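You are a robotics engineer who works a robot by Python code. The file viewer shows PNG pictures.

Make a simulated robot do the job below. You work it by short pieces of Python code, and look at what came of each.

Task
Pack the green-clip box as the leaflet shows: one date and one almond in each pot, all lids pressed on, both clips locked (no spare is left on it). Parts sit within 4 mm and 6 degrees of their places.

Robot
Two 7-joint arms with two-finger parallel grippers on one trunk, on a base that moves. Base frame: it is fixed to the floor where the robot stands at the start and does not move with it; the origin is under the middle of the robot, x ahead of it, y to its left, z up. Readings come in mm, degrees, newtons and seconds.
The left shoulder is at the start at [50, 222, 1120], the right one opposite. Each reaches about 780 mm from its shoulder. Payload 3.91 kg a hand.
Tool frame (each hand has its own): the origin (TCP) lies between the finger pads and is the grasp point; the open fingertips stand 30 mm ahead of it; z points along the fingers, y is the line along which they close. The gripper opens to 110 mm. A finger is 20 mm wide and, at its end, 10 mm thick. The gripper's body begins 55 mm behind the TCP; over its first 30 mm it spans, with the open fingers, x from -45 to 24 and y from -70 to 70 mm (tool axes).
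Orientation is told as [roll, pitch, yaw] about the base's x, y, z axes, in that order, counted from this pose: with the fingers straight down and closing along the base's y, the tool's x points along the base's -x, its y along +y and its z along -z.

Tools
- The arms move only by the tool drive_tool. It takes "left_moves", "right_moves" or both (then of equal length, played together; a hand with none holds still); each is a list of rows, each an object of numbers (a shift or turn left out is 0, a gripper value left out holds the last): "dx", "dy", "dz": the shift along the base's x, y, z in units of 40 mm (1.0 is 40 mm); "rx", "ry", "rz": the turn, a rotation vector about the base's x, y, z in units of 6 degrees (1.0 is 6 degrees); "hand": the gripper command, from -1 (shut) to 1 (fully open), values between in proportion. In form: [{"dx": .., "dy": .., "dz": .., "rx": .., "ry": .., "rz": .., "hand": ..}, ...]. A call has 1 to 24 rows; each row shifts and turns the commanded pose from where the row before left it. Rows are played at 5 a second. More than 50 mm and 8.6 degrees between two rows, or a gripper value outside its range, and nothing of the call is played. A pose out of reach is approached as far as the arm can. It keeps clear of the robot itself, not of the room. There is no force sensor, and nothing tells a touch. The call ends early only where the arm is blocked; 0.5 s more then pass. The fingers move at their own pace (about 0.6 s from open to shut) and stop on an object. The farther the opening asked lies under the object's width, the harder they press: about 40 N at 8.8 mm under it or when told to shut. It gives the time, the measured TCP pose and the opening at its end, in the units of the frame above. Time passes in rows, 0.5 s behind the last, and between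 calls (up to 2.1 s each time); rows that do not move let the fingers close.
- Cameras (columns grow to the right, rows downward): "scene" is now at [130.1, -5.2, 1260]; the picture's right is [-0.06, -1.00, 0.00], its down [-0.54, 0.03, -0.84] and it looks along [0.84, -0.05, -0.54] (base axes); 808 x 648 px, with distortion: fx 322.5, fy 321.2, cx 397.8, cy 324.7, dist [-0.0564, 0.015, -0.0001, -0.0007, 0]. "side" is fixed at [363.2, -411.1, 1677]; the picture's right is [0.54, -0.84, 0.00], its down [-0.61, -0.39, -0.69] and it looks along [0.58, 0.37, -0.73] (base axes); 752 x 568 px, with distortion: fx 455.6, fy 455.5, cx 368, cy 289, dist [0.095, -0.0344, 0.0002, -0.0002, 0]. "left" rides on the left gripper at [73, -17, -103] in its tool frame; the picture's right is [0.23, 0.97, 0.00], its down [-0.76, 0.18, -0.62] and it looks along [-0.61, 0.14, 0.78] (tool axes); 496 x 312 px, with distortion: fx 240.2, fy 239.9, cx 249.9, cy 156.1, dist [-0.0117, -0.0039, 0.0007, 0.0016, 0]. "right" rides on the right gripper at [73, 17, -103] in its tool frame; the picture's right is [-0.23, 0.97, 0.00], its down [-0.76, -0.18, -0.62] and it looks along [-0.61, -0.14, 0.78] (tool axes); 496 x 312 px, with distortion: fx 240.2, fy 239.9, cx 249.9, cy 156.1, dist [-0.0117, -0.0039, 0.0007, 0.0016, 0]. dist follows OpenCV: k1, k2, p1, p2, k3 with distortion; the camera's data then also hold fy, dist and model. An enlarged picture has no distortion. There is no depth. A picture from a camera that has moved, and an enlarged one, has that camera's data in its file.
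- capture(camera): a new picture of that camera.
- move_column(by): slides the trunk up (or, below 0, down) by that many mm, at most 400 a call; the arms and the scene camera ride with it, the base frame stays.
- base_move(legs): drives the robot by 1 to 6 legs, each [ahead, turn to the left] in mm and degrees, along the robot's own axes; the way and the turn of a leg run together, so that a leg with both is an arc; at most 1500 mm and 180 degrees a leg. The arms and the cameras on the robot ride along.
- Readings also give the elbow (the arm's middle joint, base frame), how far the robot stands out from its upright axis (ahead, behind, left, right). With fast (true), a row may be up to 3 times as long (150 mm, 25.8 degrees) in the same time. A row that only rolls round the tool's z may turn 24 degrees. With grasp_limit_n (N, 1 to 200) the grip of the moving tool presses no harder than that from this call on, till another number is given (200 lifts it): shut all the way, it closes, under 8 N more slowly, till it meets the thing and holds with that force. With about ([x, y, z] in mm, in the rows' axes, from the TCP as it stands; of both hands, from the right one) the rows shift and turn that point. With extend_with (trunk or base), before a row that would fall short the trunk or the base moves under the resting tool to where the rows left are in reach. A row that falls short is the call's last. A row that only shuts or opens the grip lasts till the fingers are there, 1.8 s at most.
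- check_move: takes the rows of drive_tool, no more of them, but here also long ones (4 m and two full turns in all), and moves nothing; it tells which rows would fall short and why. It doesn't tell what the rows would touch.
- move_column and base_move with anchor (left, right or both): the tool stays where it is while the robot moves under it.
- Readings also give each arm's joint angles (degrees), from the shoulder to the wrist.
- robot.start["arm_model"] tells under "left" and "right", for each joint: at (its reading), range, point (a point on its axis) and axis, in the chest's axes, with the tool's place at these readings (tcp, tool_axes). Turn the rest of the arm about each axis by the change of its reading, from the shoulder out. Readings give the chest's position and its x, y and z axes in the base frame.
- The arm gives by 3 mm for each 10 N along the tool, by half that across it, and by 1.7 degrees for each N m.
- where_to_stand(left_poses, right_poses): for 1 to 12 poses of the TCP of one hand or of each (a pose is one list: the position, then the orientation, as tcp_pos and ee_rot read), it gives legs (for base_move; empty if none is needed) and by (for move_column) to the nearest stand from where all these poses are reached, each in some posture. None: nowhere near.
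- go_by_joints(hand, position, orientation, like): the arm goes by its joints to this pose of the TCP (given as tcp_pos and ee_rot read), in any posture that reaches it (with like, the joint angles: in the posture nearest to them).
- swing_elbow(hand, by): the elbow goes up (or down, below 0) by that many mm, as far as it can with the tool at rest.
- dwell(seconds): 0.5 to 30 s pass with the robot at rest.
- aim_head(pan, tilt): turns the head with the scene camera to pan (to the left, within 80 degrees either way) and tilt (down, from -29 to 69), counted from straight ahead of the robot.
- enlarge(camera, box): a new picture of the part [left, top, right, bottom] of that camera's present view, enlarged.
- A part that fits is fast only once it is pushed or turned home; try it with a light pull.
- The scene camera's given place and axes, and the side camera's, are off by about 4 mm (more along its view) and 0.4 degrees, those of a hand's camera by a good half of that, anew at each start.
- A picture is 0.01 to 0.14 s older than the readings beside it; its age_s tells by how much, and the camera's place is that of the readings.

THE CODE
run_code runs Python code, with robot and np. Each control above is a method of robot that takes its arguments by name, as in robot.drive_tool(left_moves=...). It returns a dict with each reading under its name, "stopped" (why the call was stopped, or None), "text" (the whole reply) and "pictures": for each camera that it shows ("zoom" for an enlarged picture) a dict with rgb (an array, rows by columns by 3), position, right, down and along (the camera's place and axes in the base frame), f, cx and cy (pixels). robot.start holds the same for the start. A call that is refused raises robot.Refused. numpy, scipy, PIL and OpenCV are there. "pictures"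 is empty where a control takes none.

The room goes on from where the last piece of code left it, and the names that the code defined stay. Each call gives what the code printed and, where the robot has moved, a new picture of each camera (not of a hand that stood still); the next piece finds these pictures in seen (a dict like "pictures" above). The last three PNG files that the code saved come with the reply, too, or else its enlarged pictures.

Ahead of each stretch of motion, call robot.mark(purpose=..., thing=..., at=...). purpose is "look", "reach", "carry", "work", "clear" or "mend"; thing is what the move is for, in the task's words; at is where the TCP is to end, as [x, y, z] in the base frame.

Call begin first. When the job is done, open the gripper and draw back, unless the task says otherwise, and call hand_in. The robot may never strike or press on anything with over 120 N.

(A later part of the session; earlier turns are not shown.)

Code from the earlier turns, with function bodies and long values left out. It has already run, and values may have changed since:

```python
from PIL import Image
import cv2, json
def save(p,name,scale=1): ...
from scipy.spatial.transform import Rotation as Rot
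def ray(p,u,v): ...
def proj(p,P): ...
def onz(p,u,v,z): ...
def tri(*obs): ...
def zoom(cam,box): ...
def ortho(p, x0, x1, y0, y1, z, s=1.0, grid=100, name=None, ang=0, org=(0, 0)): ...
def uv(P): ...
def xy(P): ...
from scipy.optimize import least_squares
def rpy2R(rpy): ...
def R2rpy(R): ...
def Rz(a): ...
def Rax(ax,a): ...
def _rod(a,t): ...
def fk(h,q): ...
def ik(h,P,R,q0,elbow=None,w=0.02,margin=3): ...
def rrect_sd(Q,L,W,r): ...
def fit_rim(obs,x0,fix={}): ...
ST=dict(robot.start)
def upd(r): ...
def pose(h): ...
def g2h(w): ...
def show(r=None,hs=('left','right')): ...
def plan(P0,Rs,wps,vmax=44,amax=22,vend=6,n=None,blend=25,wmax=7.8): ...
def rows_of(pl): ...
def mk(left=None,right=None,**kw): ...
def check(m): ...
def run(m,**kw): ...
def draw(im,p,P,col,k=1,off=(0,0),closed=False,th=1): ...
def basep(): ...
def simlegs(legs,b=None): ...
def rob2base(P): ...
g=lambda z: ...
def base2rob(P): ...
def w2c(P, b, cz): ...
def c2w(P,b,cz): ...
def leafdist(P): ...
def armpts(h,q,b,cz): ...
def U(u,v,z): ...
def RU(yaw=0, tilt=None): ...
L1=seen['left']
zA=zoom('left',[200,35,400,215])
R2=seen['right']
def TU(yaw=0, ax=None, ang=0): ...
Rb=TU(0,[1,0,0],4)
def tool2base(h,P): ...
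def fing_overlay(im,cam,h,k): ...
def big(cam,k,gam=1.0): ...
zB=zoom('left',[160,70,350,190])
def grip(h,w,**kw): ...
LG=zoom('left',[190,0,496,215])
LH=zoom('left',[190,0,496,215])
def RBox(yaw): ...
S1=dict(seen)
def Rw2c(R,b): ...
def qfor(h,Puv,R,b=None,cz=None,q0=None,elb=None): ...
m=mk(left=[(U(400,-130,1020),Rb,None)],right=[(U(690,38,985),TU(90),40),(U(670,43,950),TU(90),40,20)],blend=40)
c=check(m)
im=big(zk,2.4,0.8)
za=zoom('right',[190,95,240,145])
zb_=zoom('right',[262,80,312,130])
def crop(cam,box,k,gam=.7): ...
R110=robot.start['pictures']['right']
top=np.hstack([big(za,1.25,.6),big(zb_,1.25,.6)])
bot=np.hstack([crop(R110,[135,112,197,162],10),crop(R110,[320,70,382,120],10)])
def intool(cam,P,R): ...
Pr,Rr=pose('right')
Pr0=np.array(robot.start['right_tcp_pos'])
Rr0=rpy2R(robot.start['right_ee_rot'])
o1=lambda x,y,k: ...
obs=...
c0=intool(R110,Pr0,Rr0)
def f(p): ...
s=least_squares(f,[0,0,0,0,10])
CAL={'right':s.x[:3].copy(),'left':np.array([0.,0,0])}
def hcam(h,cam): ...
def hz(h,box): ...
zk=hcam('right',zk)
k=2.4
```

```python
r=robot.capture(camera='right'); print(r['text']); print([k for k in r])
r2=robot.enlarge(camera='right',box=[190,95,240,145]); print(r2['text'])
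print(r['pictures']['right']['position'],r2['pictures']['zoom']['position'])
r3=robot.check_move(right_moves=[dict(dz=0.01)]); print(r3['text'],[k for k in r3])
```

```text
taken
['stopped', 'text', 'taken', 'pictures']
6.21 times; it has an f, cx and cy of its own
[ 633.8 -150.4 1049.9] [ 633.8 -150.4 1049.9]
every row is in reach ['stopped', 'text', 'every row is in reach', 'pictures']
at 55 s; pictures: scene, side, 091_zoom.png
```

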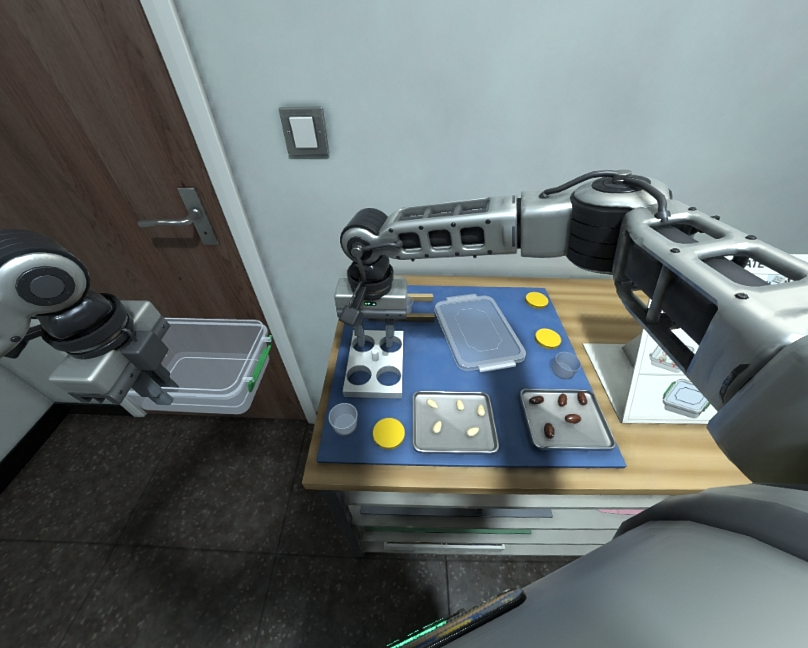

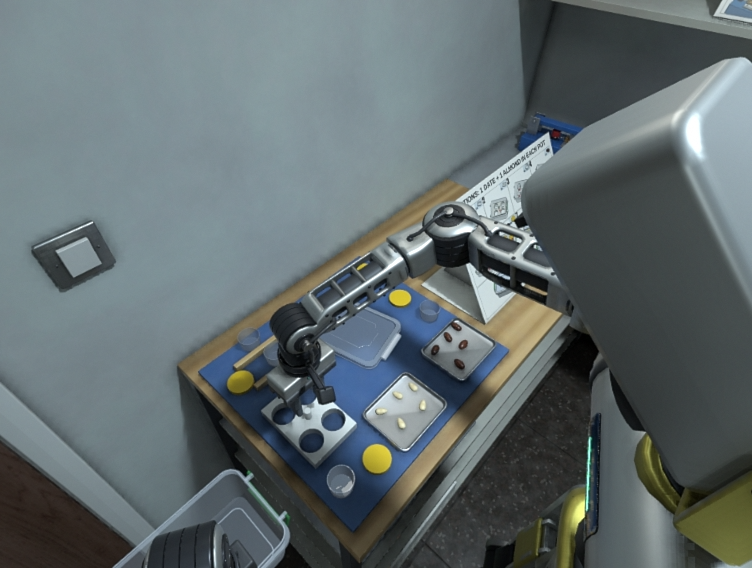

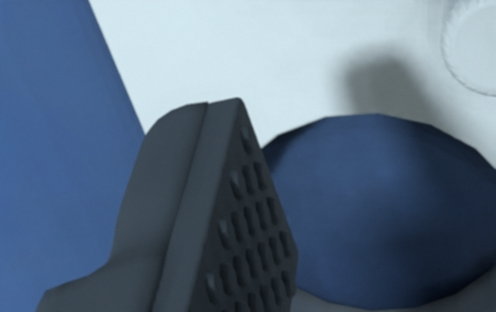

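```python
H=[('L0',robot.start['pictures']['left'],robot.start['left_tcp_pos'],robot.start['left_ee_rot']),('L1',L1,[1044.1,-0.3,1042.3],[0.1,-0.1,-10.9]),('zA',zA,[1397.3,-57.9,1042.7],[0.3,-0.1,-9.6]),
('zB',zB,[1484.1,-72.9,960.8],[4.0,-0.1,-10.8]),('LG',LG,[1484.0,-68.5,926.0],[4.3,0,-10.2]),('LH',LH,[1473.2,-82.7,1029.4],[3.6,0.1,-10.5]),('S1L',S1['left'],[434.2,-205.7,1136.3],[4.2,-0.3,-7.9]),
('Lnow',robot.capture(camera='left')['pictures']['left'],ST['left_tcp_pos'],ST['left_ee_rot']),
('R0',R110,robot.start['right_tcp_pos'],robot.start['right_ee_rot']),('R2',R2,[1389.7,-1047.5,1081.1],[0.3,20.1,-9.3]),('S1R',S1['right'],[874.6,-199.3,1082.5],[0.1,20.1,101.4]),('Rnow',za,ST['right_tcp_pos'],ST['right_ee_rot'])]
for n,c,P,e in H:
    t=intool(c,np.array(P),rpy2R(e)); print(n,t['position'].round(1),(t['along']*1000).round(0),(t['right']*1000).round(0))
print(S1['scene']['position'],seen['scene']['position'],ST['chest position'],ST['chest axes'])
```

```text
L0 [  72.2  -16.2 -103.5] [-607.  142.  782.] [228. 974.   1.]
L1 [  72.2  -18.1 -101.9] [-607.  141.  782.] [229. 973.   2.]
zA [  72.7  -18.4 -102.8] [-606.  143.  782.] [230. 973.   1.]
zB [  72.8  -18.2 -103.8] [-606.  145.  782.] [229. 973.  -3.]
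LG [  73.2  -17.  -102. ] [-609.  140.  781.] [228. 974.   3.]
LH [  73.1  -18.3 -103.3] [-605.  144.  783.] [229. 973.  -2.]
S1L [  73.4  -17.2 -102.4] [-605.  140.  784.] [227. 974.   1.]
Lnow [  73.8  -18.  -104.2] [-607.  143.  782.] [229. 973.  -1.]
R0 [  73.7   18.  -104. ] [-607. -141.  782.] [-229.  973.   -2.]
R2 [  74.7   18.2 -102.4] [-606. -144.  782.] [-227.  974.    4.]
S1R [  70.9   19.7 -100.7] [-607. -141.  782.] [-229.  973.   -2.]
Rnow [  73.9   19.  -100. ] [-606. -142.  782.] [-229.  974.   -0.]
[ 651.  -477.6 1360.1] [ 650.8 -477.9 1360.3] [646.5, -598.6, 1237.8] [[-0.1958, 0.9807, -0.0001], [-0.9807, -0.1958, 0.0], [0.0, 0.0001, 1.0]]
at 55 s; pictures: none, as the robot has not moved
```

```python
def nomcam(h):
    s=1 if h=='right' else -1
    al=np.array([-0.6065,-0.142*s,0.782]); al/=np.linalg.norm(al); rt=np.array([-0.2284*s,0.9736,0]); rt-=al*(al@rt); rt/=np.linalg.norm(rt)
    return np.array([73.,17*s,-103]),np.c_[rt,np.cross(al,rt),al]
def toolcam(h,cam,cal=None):
    p,A=nomcam(h); c=dict(cam); c['position']=p+(CAL[h] if cal is None else cal); c['right'],c['down'],c['along']=A.T; return c
def campose(h,cam):
    p,A=nomcam(h); R=Rot.from_matrix(np.c_[cam['right'],cam['down'],cam['along']]@A.T).as_matrix(); return cam['position']-R@p,R
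def f(p):
    out=[]
    for c,px,(sx,sy,w) in obs:
        c=toolcam('right',c,p[:3]); out+=list((proj(c,[sx*p[4],sy*(w/2+p[3]),30])[0]-px)/c['f']*150)
    return np.array(out)
s=least_squares(f,[0,0,0,0,10]); print(s.x.round(2).tolist(),s.fun.round(2).tolist()); CAL['right']=s.x[:3].copy()
CAL['left']=np.array([0.3,1.5,0.])
def meas(h): return np.array(ST[h+'_tcp_pos'],float), rpy2R(ST[h+'_ee_rot'])
CMD={}
for h,tg in(('right',(U(670,43,950),TU(90))),('left',(U(400,-130,1020),Rb))):
    L=[meas(h),campose(h,robot.capture(camera=h)['pictures'][h]),tg]
    CMD[h]=[np.mean([l[0] for l in L],0),Rot.from_matrix([l[1] for l in L]).mean().as_matrix()]
def pose(h): return CMD[h][0].copy(),CMD[h][1].copy()
def apply_rows(h,rows):
    for r in rows:
        CMD[h][0]=CMD[h][0]+40*np.array([r.get('dx',0),r.get('dy',0),r.get('dz',0)])
        CMD[h][1]=Rot.from_rotvec(np.radians(6*np.array([r.get('rx',0),r.get('ry',0),r.get('rz',0)]))).as_matrix()@CMD[h][1]
def dev(h,cam=None):
    P,R=meas(h) if cam is None else campose(h,cam)
    return uv(P-CMD[h][0]),uv(np.degrees(Rot.from_matrix(R@CMD[h][1].T).as_rotvec()))
def run(m,**kw):
    N=len(next(iter(m.values()))); k=int(np.ceil(N/24)); c=int(np.ceil(N/k))
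    for i in range(0,N,c):
        r=upd(robot.drive_tool(**{a:b[i:i+c] for a,b in m.items()},**kw))
        for a,b_ in m.items(): apply_rows(a[:-6],b_[i:i+c])
        if r['stopped']:
            print('STOP',r['text'])
            for a in m: CMD[a[:-6]]=list(meas(a[:-6]))
            break
    print('t',r['t'],'chest',r['chest position'][2],'base',r['robot x, y, heading'])
    for a in m:
        h=a[:-6]; print(' ',h,'cmd',uv(CMD[h][0]),'dev',*dev(h),'w',r[h+'_grip_width'],'q',r[h+'_joint angles'],'elb',uv(r[h+'_elbow']))
    return r
def hcam(h,cam):
    c=toolcam(h,cam); P,R=pose(h); c['position']=P+R@c['position']
    for k in('right','down','along'): c[k]=R@c[k]
    return c
zk=hcam('right',zk); k=2.4
for z in (864,867,870):
    a=onz(zk,224/k,2/k,z); b2=onz(zk,490/k,637/k,z); c_=onz(zk,850/k,2/k,z); d=onz(zk,875/k,520/k,z); e=onz(zk,745/k,592/k,z)
    print(z,uv(a),uv(b2),uv(c_),uv(d),uv(e),'knob top',uv(onz(zk,619/k,383/k,z+23.4)),'base',uv(onz(zk,615/k,340/k,z)))
print(uv(CMD['right'][0]))
```

```text
[0.08, 0.01, -0.71, 0.83, 9.62] [-0.1, -0.02, -0.05, -0.32, -0.05, 0.09, 0.03, 0.23, 0.34, 1.11, 0.03, -0.22, -0.16, -0.76]
864 [720.8 -30.2 864. ] [720.6 127.1 864. ] [611.5  -4.5 864. ] [611.2 111.  864. ] [647.1 127.3 864. ] knob top [665.7  47.2 887.4] base [666.3  47.9 864. ]
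867 [719.7 -30.2 867. ] [719.6 124.6 867. ] [612.1  -4.9 867. ] [611.9 108.8 867. ] [647.2 124.8 867. ] knob top [665.4  45.8 890.4] base [666.   46.6 867. ]
870 [718.6 -30.2 870. ] [718.5 122.  870. ] [612.8  -5.4 870. ] [612.5 106.5 870. ] [647.2 122.2 870. ] knob top [665.2  44.3 893.4] base [665.8  45.4 870. ]
[669.   41.8 949. ]
at 55 s; pictures: none, as the robot has not moved
```

```python
ZK1=hz('right',[150,0,350,180])
robot.mark(purpose='reach',thing='insert',at=U(665.6,45.5,904).tolist())
m=mk(right=[(U(665.6,45.5,925),TU(90),32,20),(U(665.6,45.5,904),TU(90),32,14)]); m['right_moves'].append(dict(hand=-1)); r=run(m)
ZK2=hz('right',[100,0,400,190]); Image.fromarray(big(ZK2,2.4,.8)).save('a.png')
z=zoom('scene',[335,300,435,400]); Image.fromarray(big(z,1.3,.8)).save('b.png')
```

```text
t 57.1 chest 1237.8 base [644.5, -598.7, 101.2]
  right cmd [665.6  45.5 904. ] dev [ 0.4 -0.9 -2.6] [0.2 0.1 0. ] w 12.3 q [79.5, 23.4, -102.0, 74.0, -95.1, 71.8, -105.7] elb [ 921.9  -48.3 1182.7]
at 57 s; pictures: scene, right, side, a.png, b.png
```

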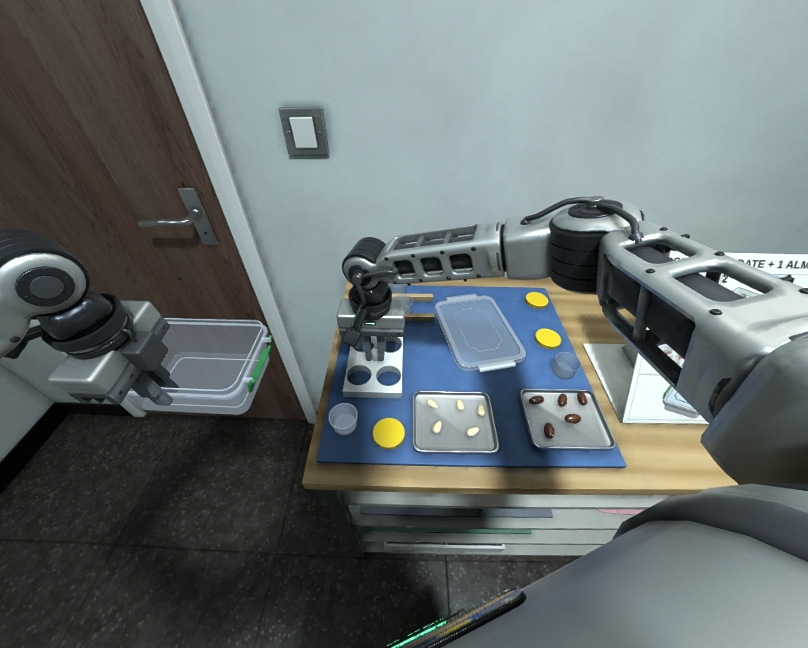

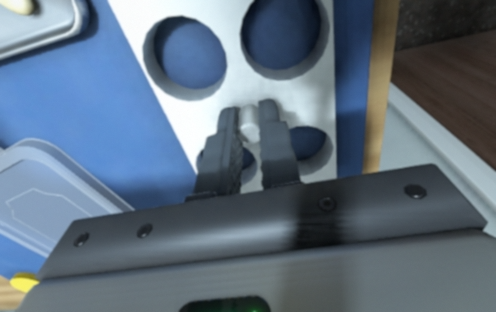

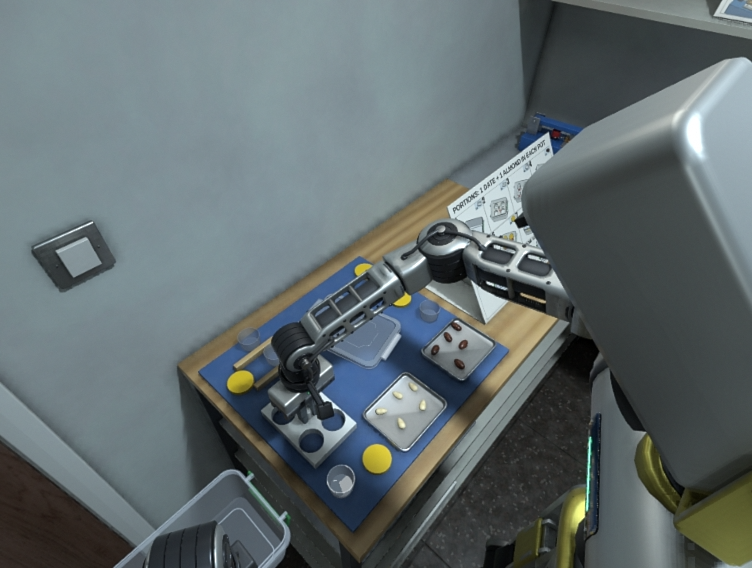

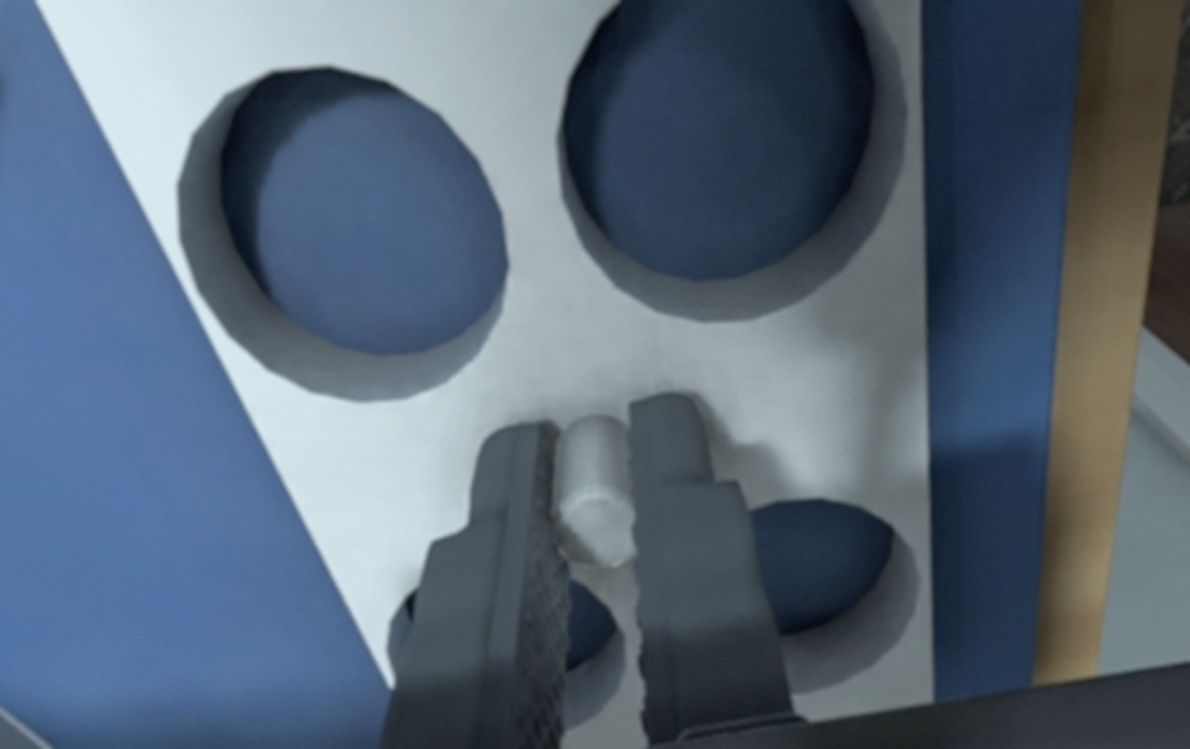

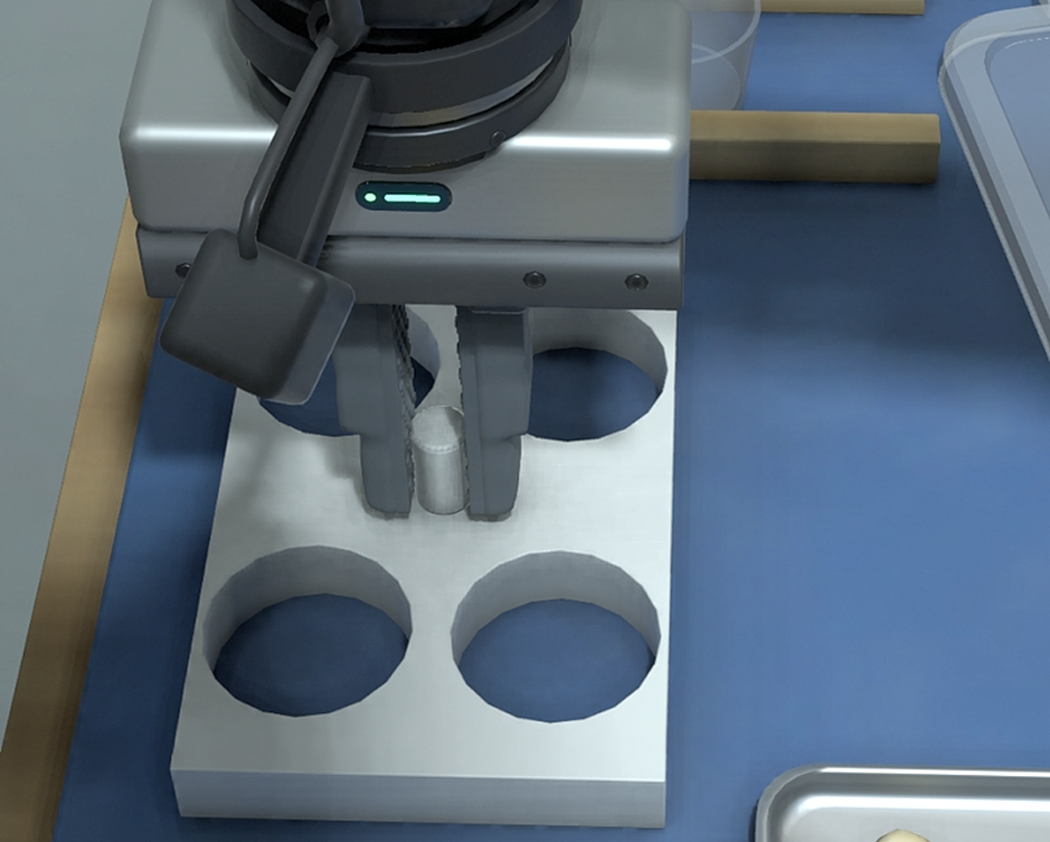

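```python
def width(cam,k,A,B,z):
    a=np.array([onz(cam,x/k,y/k,z) for x,y in A]);b_=np.array([onz(cam,x/k,y/k,z) for x,y in B]); return uv(a)[:,0].mean()-uv(b_)[:,0].mean(),(uv(a)[:,0].mean()+uv(b_)[:,0].mean())/2
for z in (867,870,873): print(z,width(zk,2.4,[(224,2),(490,637)],[(850,2),(875,520)],z),width(ZK2,2.4,[(36,2),(388,683)],[(920,2),(933,690)],z))
print(dev('right',robot.capture(camera='right')['pictures']['right']))
robot.mark(purpose='carry',thing='green-clip box',at=U(690,-9,931).tolist())
m=mk(right=[(U(666,45,930),TU(90),None,18),(U(720,50,975),TU(70),None),(U(945,60,985),TU(0),None)],
     left=[(U(430,-120,1015),Rb,None,14),(U(685,-12,985),Rb,None),(U(690,-9,950),Rb,None,20)],blend=30)
check(m)
pr=plan(*pose('right'),[(U(666,45,930),TU(90),None,18),(U(720,50,975),TU(70),None),(U(945,60,985),TU(0),None)],blend=30,n=len(m['left_moves']))
pl=plan(*pose('left'),[(U(430,-120,1015),Rb,None,14),(U(685,-12,985),Rb,None),(U(690,-9,950),Rb,None,20)],blend=30,n=len(m['left_moves']))
print(np.c_[uv(pr[0]),uv(pl[0])].round(0))
```

```text
867 (np.float64(107.6282606354863), np.float64(665.8161770539937)) (np.float64(108.98869488105186), np.float64(665.84022980601))
870 (np.float64(105.88900759586284), np.float64(665.5937464095014)) (np.float64(106.6650353082241), np.float64(665.4724205598359))
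873 (np.float64(104.14975455623949), np.float64(665.371315765009)) (np.float64(104.34137573539647), np.float64(665.1046113136615))
(array([-0.1, -1. , -2.5]), array([ 0. ,  0.1, -0.1]))
15 rows: every row is in reach
[[ 666.   45.  904.  400. -131. 1019.]
 [ 666.   45.  920.  410. -127. 1018.]
 [ 671.   45.  934.  420. -123. 1016.]
 [ 689.   47.  949.  430. -120. 1015.]
 [ 709.   49.  966.  448. -113. 1013.]
 [ 732.   50.  975.  476. -100. 1010.]
 [ 756.   52.  977.  508.  -87. 1006.]
 [ 780.   53.  978.  539.  -74. 1002.]
 [ 805.   54.  979.  571.  -60.  998.]
 [ 829.   55.  980.  602.  -47.  995.]
 [ 854.   56.  981.  634.  -34.  991.]
 [ 878.   57.  982.  661.  -22.  988.]
 [ 903.   58.  983.  679.  -14.  984.]
 [ 924.   59.  984.  686.  -11.  973.]
 [ 938.   60.  985.  689.  -10.  959.]
 [ 945.   60.  985.  690.   -9.  950.]]
at 57 s; pictures: scene, side
```

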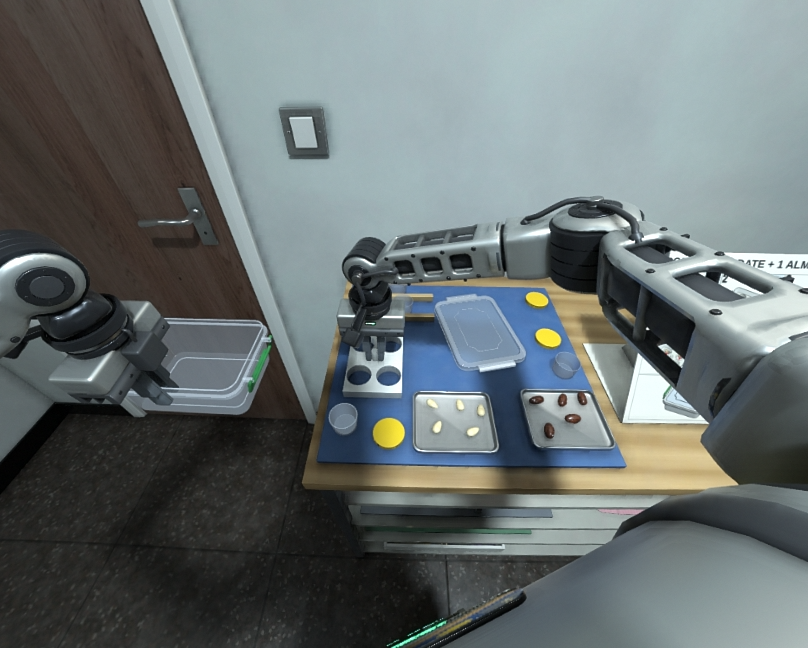

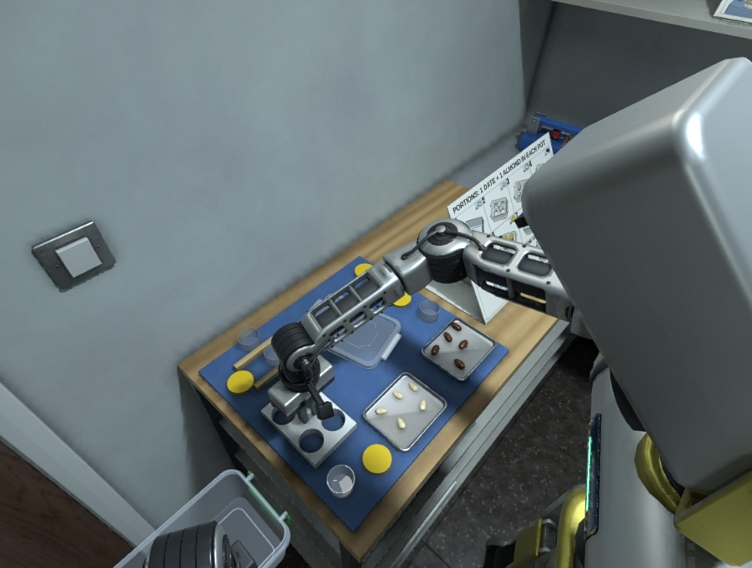

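```python
ZR=lambda: dict(dx=0.,dy=0.,dz=0.,rx=0.,ry=0.,rz=0.)
def both(ml,mr,dl=0,dr=0):
    l=[ZR() for _ in range(dl)]+ml['left_moves']; r=[ZR() for _ in range(dr)]+mr['right_moves']; N=max(len(l),len(r))
    return {'left_moves':l+[ZR() for _ in range(N-len(l))],'right_moves':r+[ZR() for _ in range(N-len(r))]}
mr=mk(right=[(U(666,45,930),TU(90),None,18),(U(720,50,975),TU(70),None),(U(935,60,985),TU(0),None)],blend=30)
ml=mk(left=[(U(685,-12,990),Rb,None),(U(690,-9,950),Rb,None,20)],blend=30)
m=both(ml,mr,dl=6); print(len(mr['right_moves']),len(ml['left_moves']))
du=np.cumsum([uv([r['dx'],r['dy']])[0]*40 for r in m['right_moves']])+665.6-np.cumsum([uv([r['dx'],r['dy']])[0]*40 for r in m['left_moves']])-400; print(du)
c=check(m)
if 'every row' in c['text'] and du.min()>235: r=run(m)
z=zoom('scene',[310,280,470,420]); Image.fromarray(big(z,1.4,.8)).save('a.png')
```

```text
15 11
[265.9 270.8 288.5 309.1 331.  354.3 359.7 347.9 332.6 317.3 302.  286.7
 269.2 254.3 249.8 246.6 245.2]
17 rows: every row is in reach
t 60.9 chest 1236.8 base [644.5, -598.7, 101.2]
  left cmd [690.  -9. 950.] dev [-1.3 -0.3 -0.5] [-0.1  0.1 -0.2] w 7.1 q [66.2, -10.7, -75.5, 62.5, 57.5, -92.2, -43.4] elb [ 491.  -232.  1121.8]
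  right cmd [935.  60. 985.] dev [-0.2 -0.6 -0.9] [-0.   0.  -0.3] w 12.3 q [88.4, 70.5, -99.9, 100.2, -92.5, 78.7, -38.1] elb [1144.1 -132.5 1230.2]
at 61 s; pictures: scene, right, left, side, a.png
```

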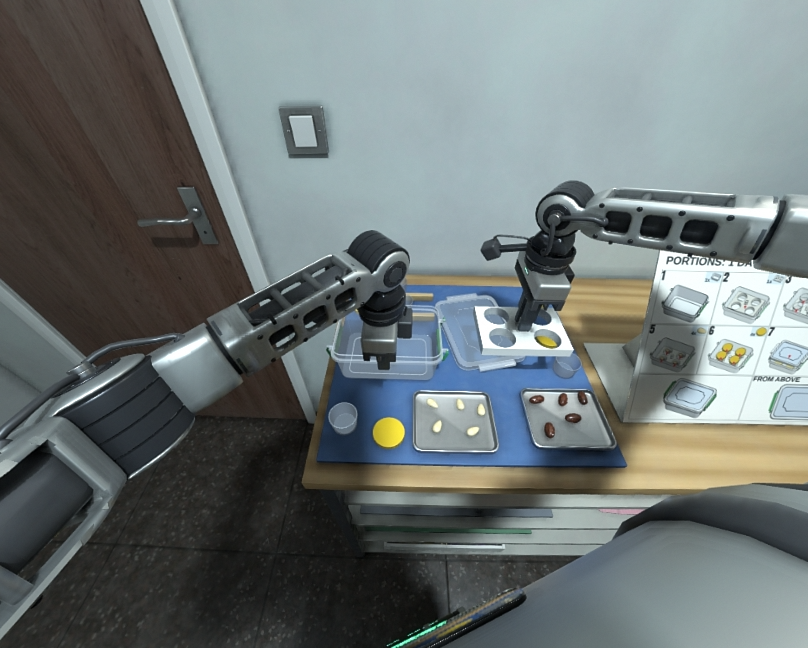

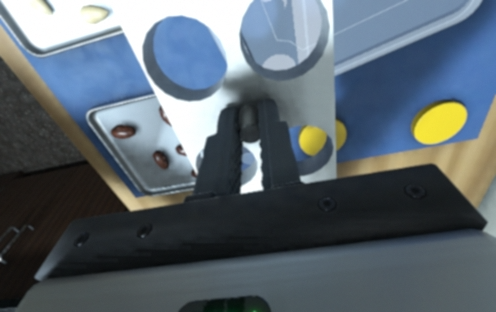

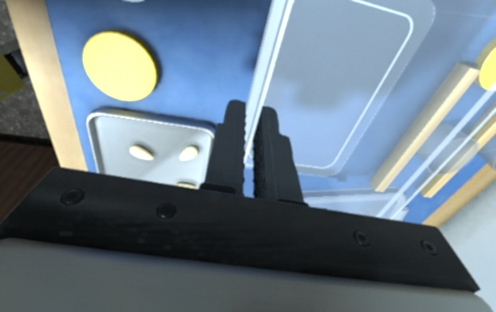

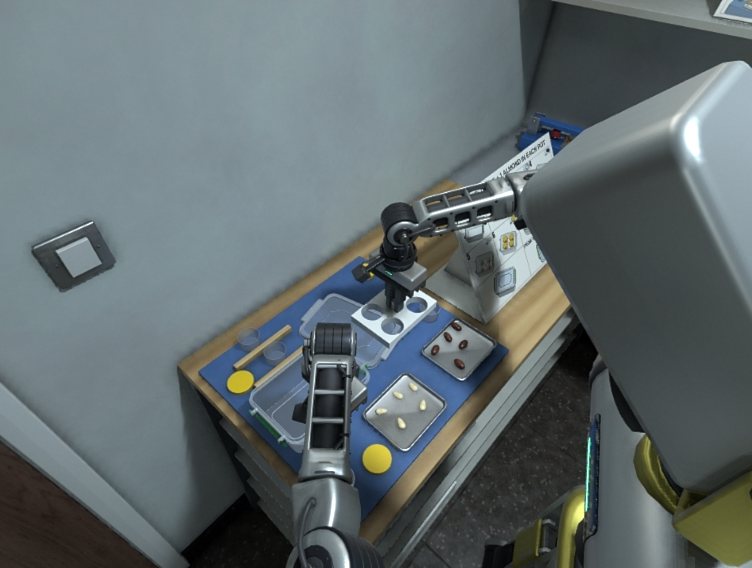

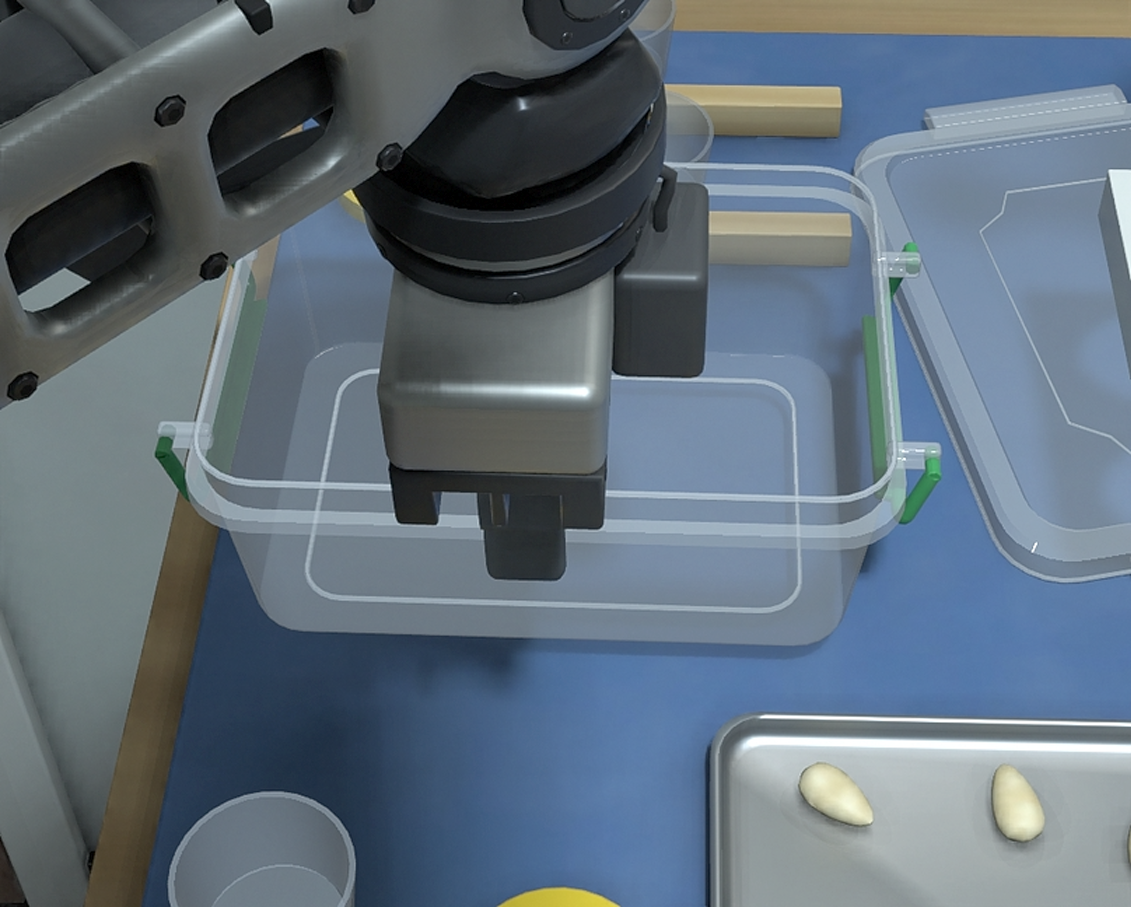

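```python
m=mk(left=[(U(690,-9,931),Rb,None,8)],vend=3); r=run(m)
print(dev('left',robot.capture(camera='left')['pictures']['left']))
LI=zoom('left',[190,0,496,215])
z=zoom('scene',[325,330,445,400]); Image.fromarray(big(z,1.4,.8)).save('a.png')
Image.fromarray(np.hstack([big(LH,1.3,.8),big(LI,1.3,.8)])).save('b.png')
```

```text
t 62.0 chest 1240.6 base [644.5, -598.7, 101.2]
  left cmd [690.  -9. 931.] dev [-1.9 -0.9  3.3] [ 0.6 -0.1 -0.2] w 7.2 q [65.0, -10.8, -77.5, 61.0, 57.0, -89.0, -43.6] elb [ 489.2 -233.7 1123.6]
(array([-0.5, -1.1,  3.5]), array([ 0.5, -0.1, -0.2]))
at 62 s; pictures: scene, left, side, a.png, b.png
```

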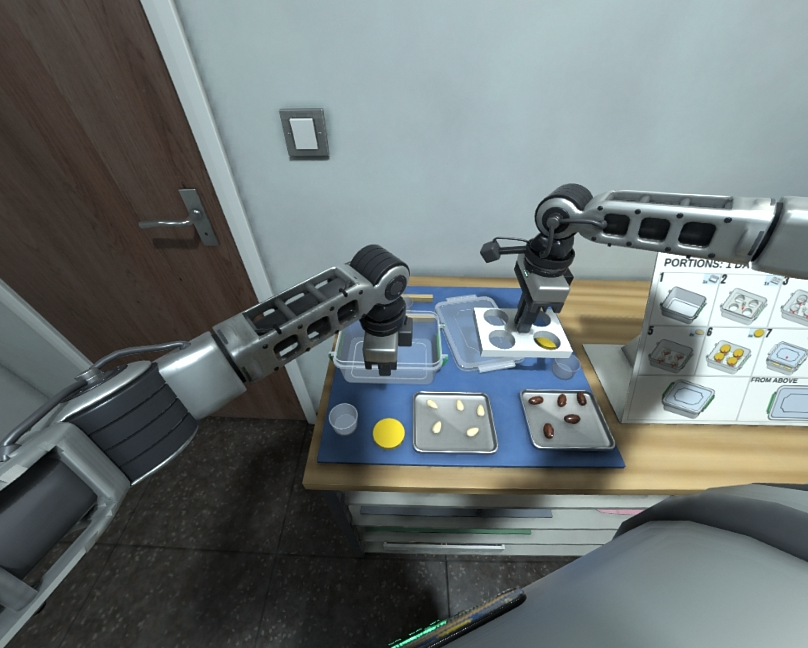

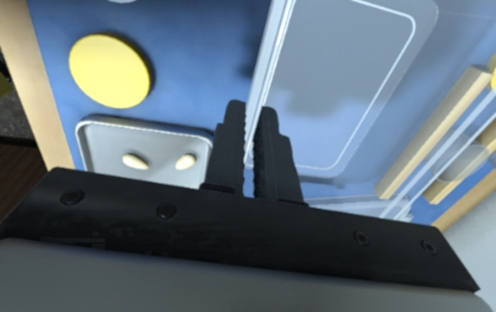

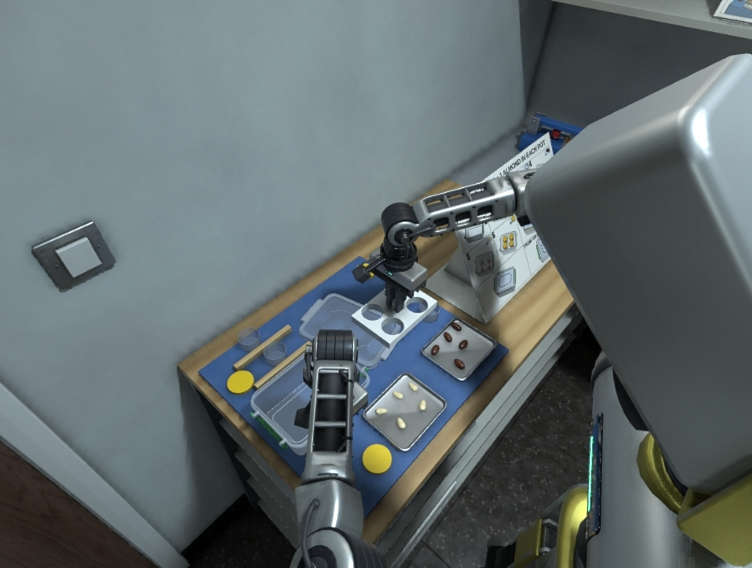

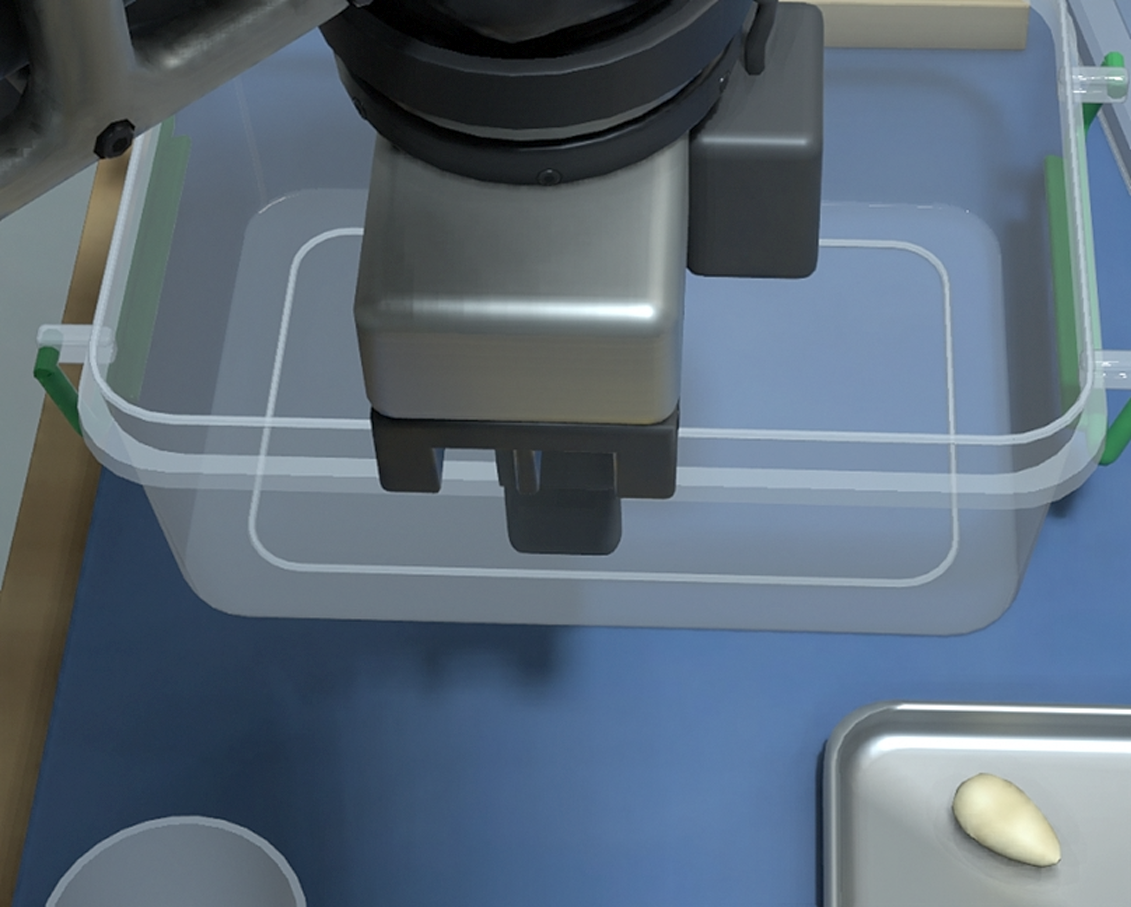

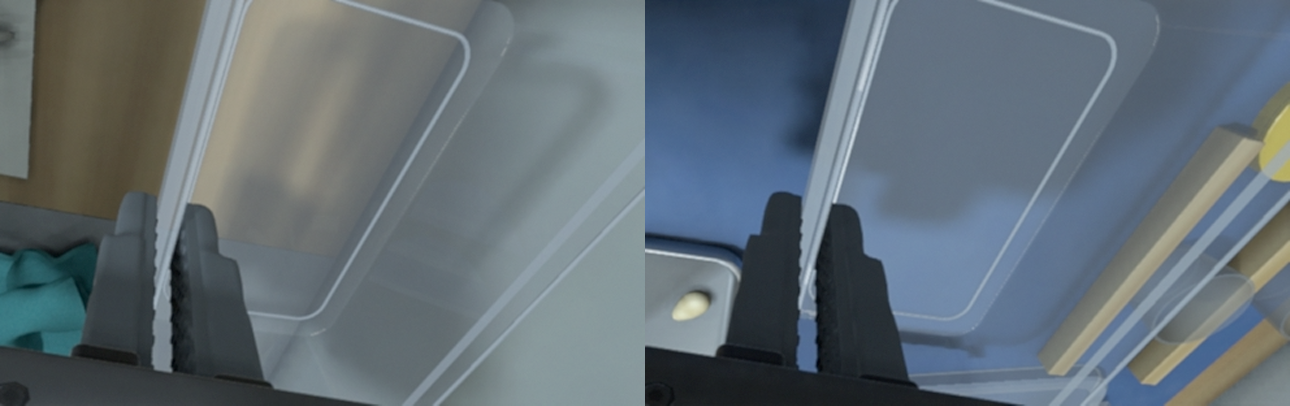

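```python
robot.mark(purpose='clear',thing='green-clip box',at=U(420,-170,1020).tolist())
CMD0=pose('left')
rows=[dict(ZR(),dz=0.06,hand=g2h(36)),dict(ZR(),hand=g2h(36))]
CMD['left'][0]=CMD['left'][0]+[0,0,2.4]
m=mk(left=[(U(690,-10,985),Rb,36,30),(U(420,-170,1020),TU(30),36)],blend=25); CMD['left'][0]=CMD0[0]
m['left_moves']=rows+m['left_moves']; r=run(m)
Z2={'C':zoom('scene',[320,295,460,400]),'S':zoom('side',[235,335,385,475])}
Image.fromarray(big(Z2['C'],1.5,.8)).save('a.png'); Image.fromarray(big(Z2['S'],1.5,.8)).save('b.png')
```

```text
t 65.0 chest 1239.6 base [644.5, -598.7, 101.2]
  left cmd [ 420. -170. 1020.] dev [-0.1  1.   0. ] [-0.1 -0.   0. ] w 36.2 q [65.4, 47.5, -65.7, 113.7, 77.2, -101.6, -20.3] elb [ 253.9 -396.6 1156.1]
at 65 s; pictures: scene, left, side, a.png, b.png
```

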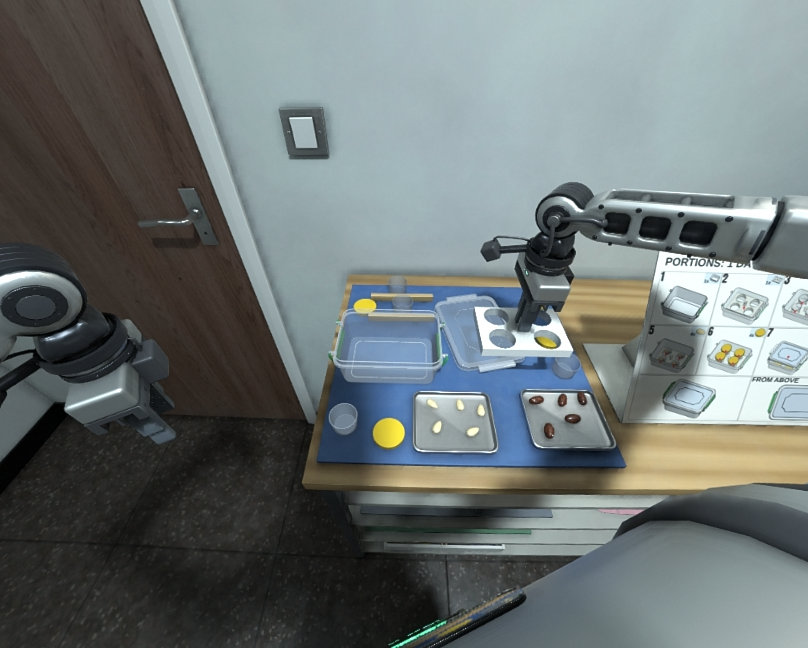

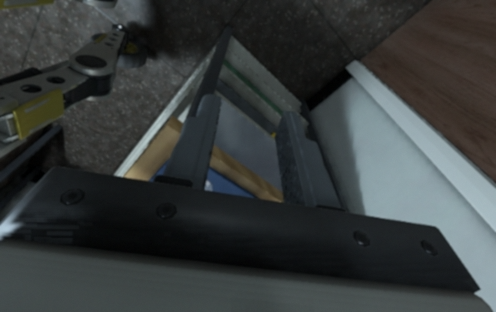

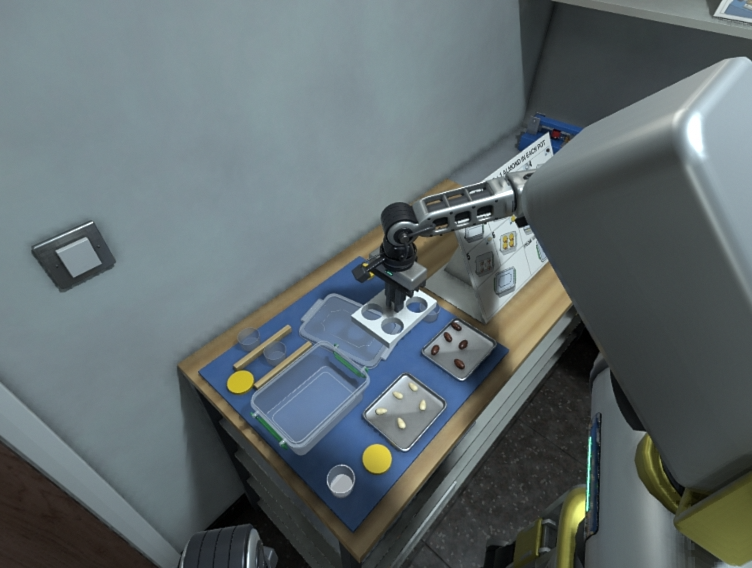

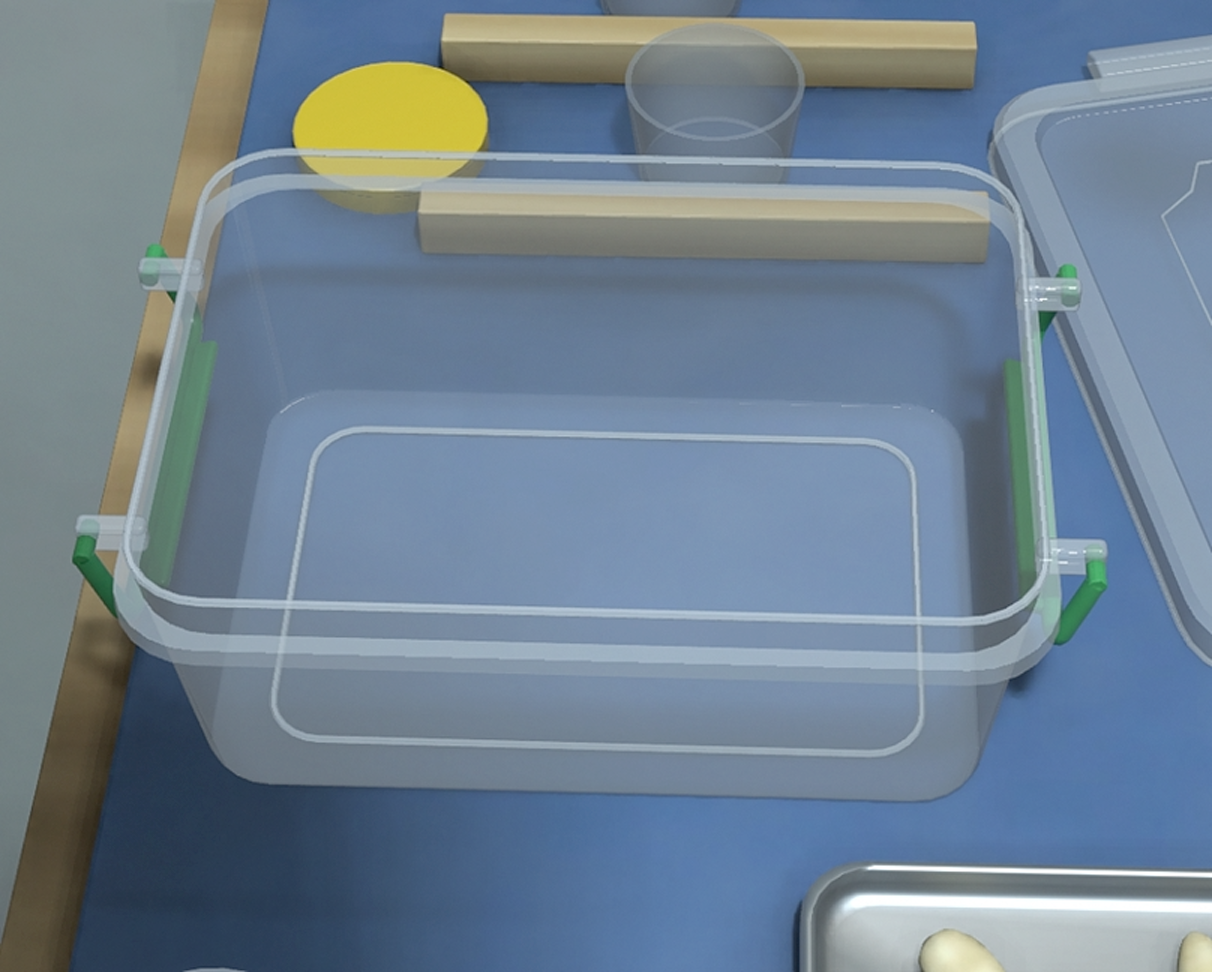

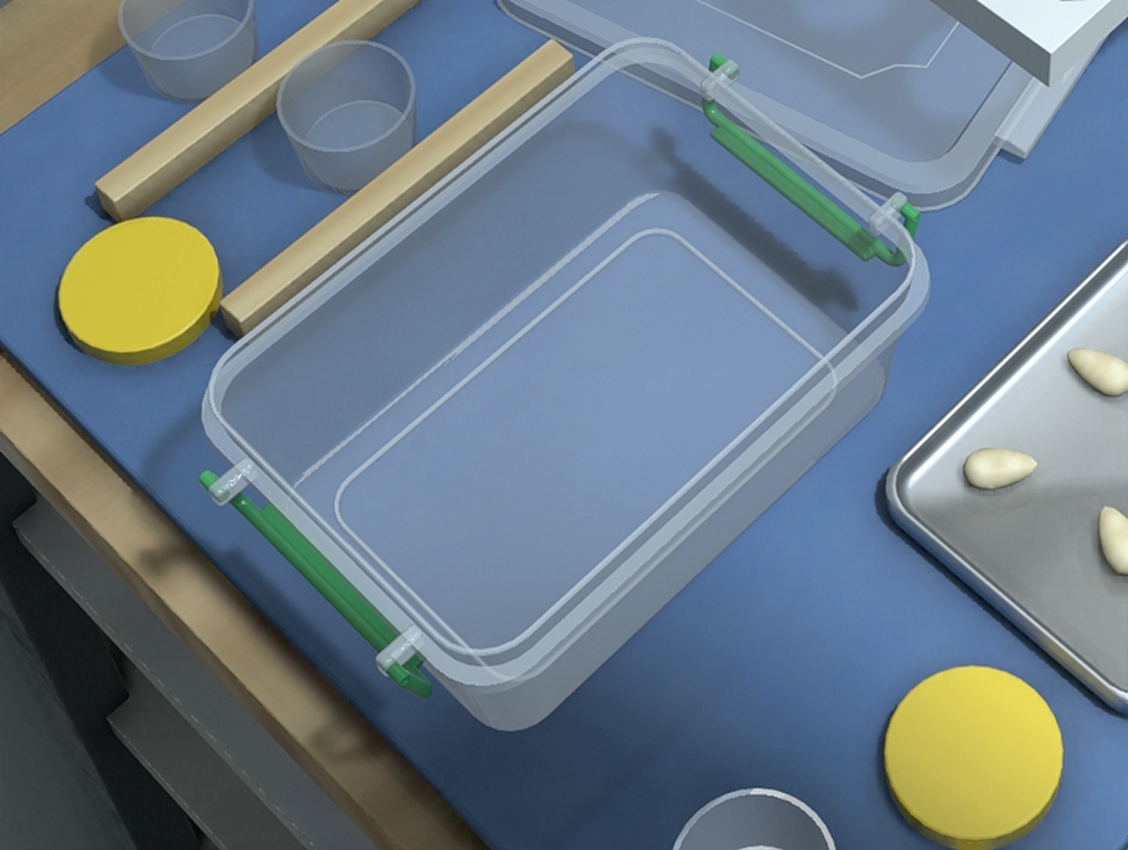

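```python
from scipy.ndimage import map_coordinates, gaussian_filter
def rr_pts(x,n=160):
    u,v,a,L,W,r,z=x; pts=[]
    cs=[(L/2-r,W/2-r,0),(-L/2+r,W/2-r,90),(-L/2+r,-W/2+r,180),(L/2-r,-W/2+r,270)]
    for i,(cx,cy,a0) in enumerate(cs):
        for t in np.radians(a0+np.linspace(0,90,6)): pts.append((cx+r*np.cos(t),cy+r*np.sin(t)))
        nx,ny,a1=cs[(i+1)%4]; A=np.array(pts[-1]); B=np.array([nx+r*np.cos(np.radians(a1)),ny+r*np.sin(np.radians(a1))])
        for t in np.linspace(0,1,22)[1:-1]: pts.append(tuple(A+(B-A)*t))
    P=np.array(pts)@Rz(a)[:2,:2].T+[u,v]; return xy(np.c_[P,np.full(len(P),z)])
def circ_pts(x,n=72):
    u,v,r,z=x; t=np.linspace(0,2*np.pi,n,endpoint=False); return xy(np.c_[u+r*np.cos(t),v+r*np.sin(t),np.full(n,z)])
def snap(cam,P,mode,hw,chan=None,sig=1.0):
    """find the ridge or edge next to the closed curve P; returns points, normals, strength"""
    im=np.asarray(cam['rgb'],float); im=im.mean(2) if chan is None else im@np.array(chan,float); im=gaussian_filter(im,sig)
    q=proj(cam,P); t=np.roll(q,-1,0)-np.roll(q,1,0); t/=np.linalg.norm(t,axis=1)[:,None]; n=np.c_[t[:,1],-t[:,0]]
    if ((q-q.mean(0))*n).sum()<0: n=-n
    s=np.arange(-hw-4,hw+4.01,0.25); X=q[:,None,:]+s[None,:,None]*n[:,None,:]
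    pr=np.mean([map_coordinates(im,[X[...,1]+d*t[:,1:2],X[...,0]+d*t[:,0:1]],order=1,mode='nearest') for d in(-2,-1,0,1,2)],0)
    if mode=='ridge': sc=pr-np.maximum(np.roll(pr,16,1),np.roll(pr,-16,1))*.5-np.minimum(np.roll(pr,16,1),np.roll(pr,-16,1))*.5
    elif mode=='in': sc=np.roll(pr,6,1)-np.roll(pr,-6,1)
    elif mode=='out': sc=np.roll(pr,-6,1)-np.roll(pr,6,1)
    else: sc=np.abs(np.roll(pr,-6,1)-np.roll(pr,6,1))
    sc[:,:16]=-1e9; sc[:,-16:]=-1e9; i=sc.argmax(1); j=np.arange(len(q))
    H,W=im.shape; ok=(q[:,0]>6)&(q[:,0]<W-6)&(q[:,1]>6)&(q[:,1]<H-6)
    return X[j,i],n,np.where(ok,sc[j,i],-1)
def fitcurve(cams,fun,x0,free,mode,hws=(12,6,3),thr=4,chan=None,sel=None,sig=1.0):
    x=np.array(x0,float)
    for hw in hws:
        sn=[snap(c,fun(x),mode,hw,chan,sig) for c in cams]
        ms=[(s[2]>thr)&(True if sel is None else sel(c,fun(x))) for s,c in zip(sn,cams)]
        def f(p):
            y=x.copy(); y[free]=p; P=fun(y)
            return np.concatenate([((proj(c,P)-s[0])*s[1]).sum(1)[m_] for c,s,m_ in zip(cams,sn,ms)])
        s=least_squares(f,x[free],loss='cauchy',f_scale=max(0.7,hw/5)); x[free]=s.x
    return x,(int((np.abs(s.fun)<1.2).sum()),len(s.fun),round(float(np.median(np.abs(s.fun))),2))
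def over(cam,curves,k=1.4,gam=.8):
    im=big(cam,k,gam)
    for P in curves: draw(im,cam,P,(255,0,0),k,closed=True)
    return im
out=[]
for n in 'CS':
    rim,e=fitcurve([Z2[n]],rr_pts,[690,60,0,187,137,16,924.5],[0,1,2,3,4,5],'ridge',hws=(25,10,4)); print(n,'rim',rim,e)
    ring,e=fitcurve([Z2[n]],rr_pts,[rim[0],rim[1],0,146,96,10,853],[0,1,2,3,4,5],'ridge',hws=(14,8,4)); print(n,'ring',ring,e)
    out.append(over(Z2[n],[rr_pts(rim),rr_pts(ring)]))
Image.fromarray(out[0]).save('a.png'); Image.fromarray(out[1]).save('b.png')
```

```text
C rim [696.7  60.7   0.  187.4 134.1  18.3 924.5] (104, 104, 0.19)
C ring [697.   59.    0.1 146.2  93.1  12.1 853. ] (104, 104, 0.14)
S rim [695.8  53.5  -0.2 187.7 134.   18.  924.5] (102, 104, 0.05)
S ring [693.2  52.1  -0.2 150.4  93.2  13.3 853. ] (94, 104, 0.08)
at 65 s; pictures: a.png, b.png
```

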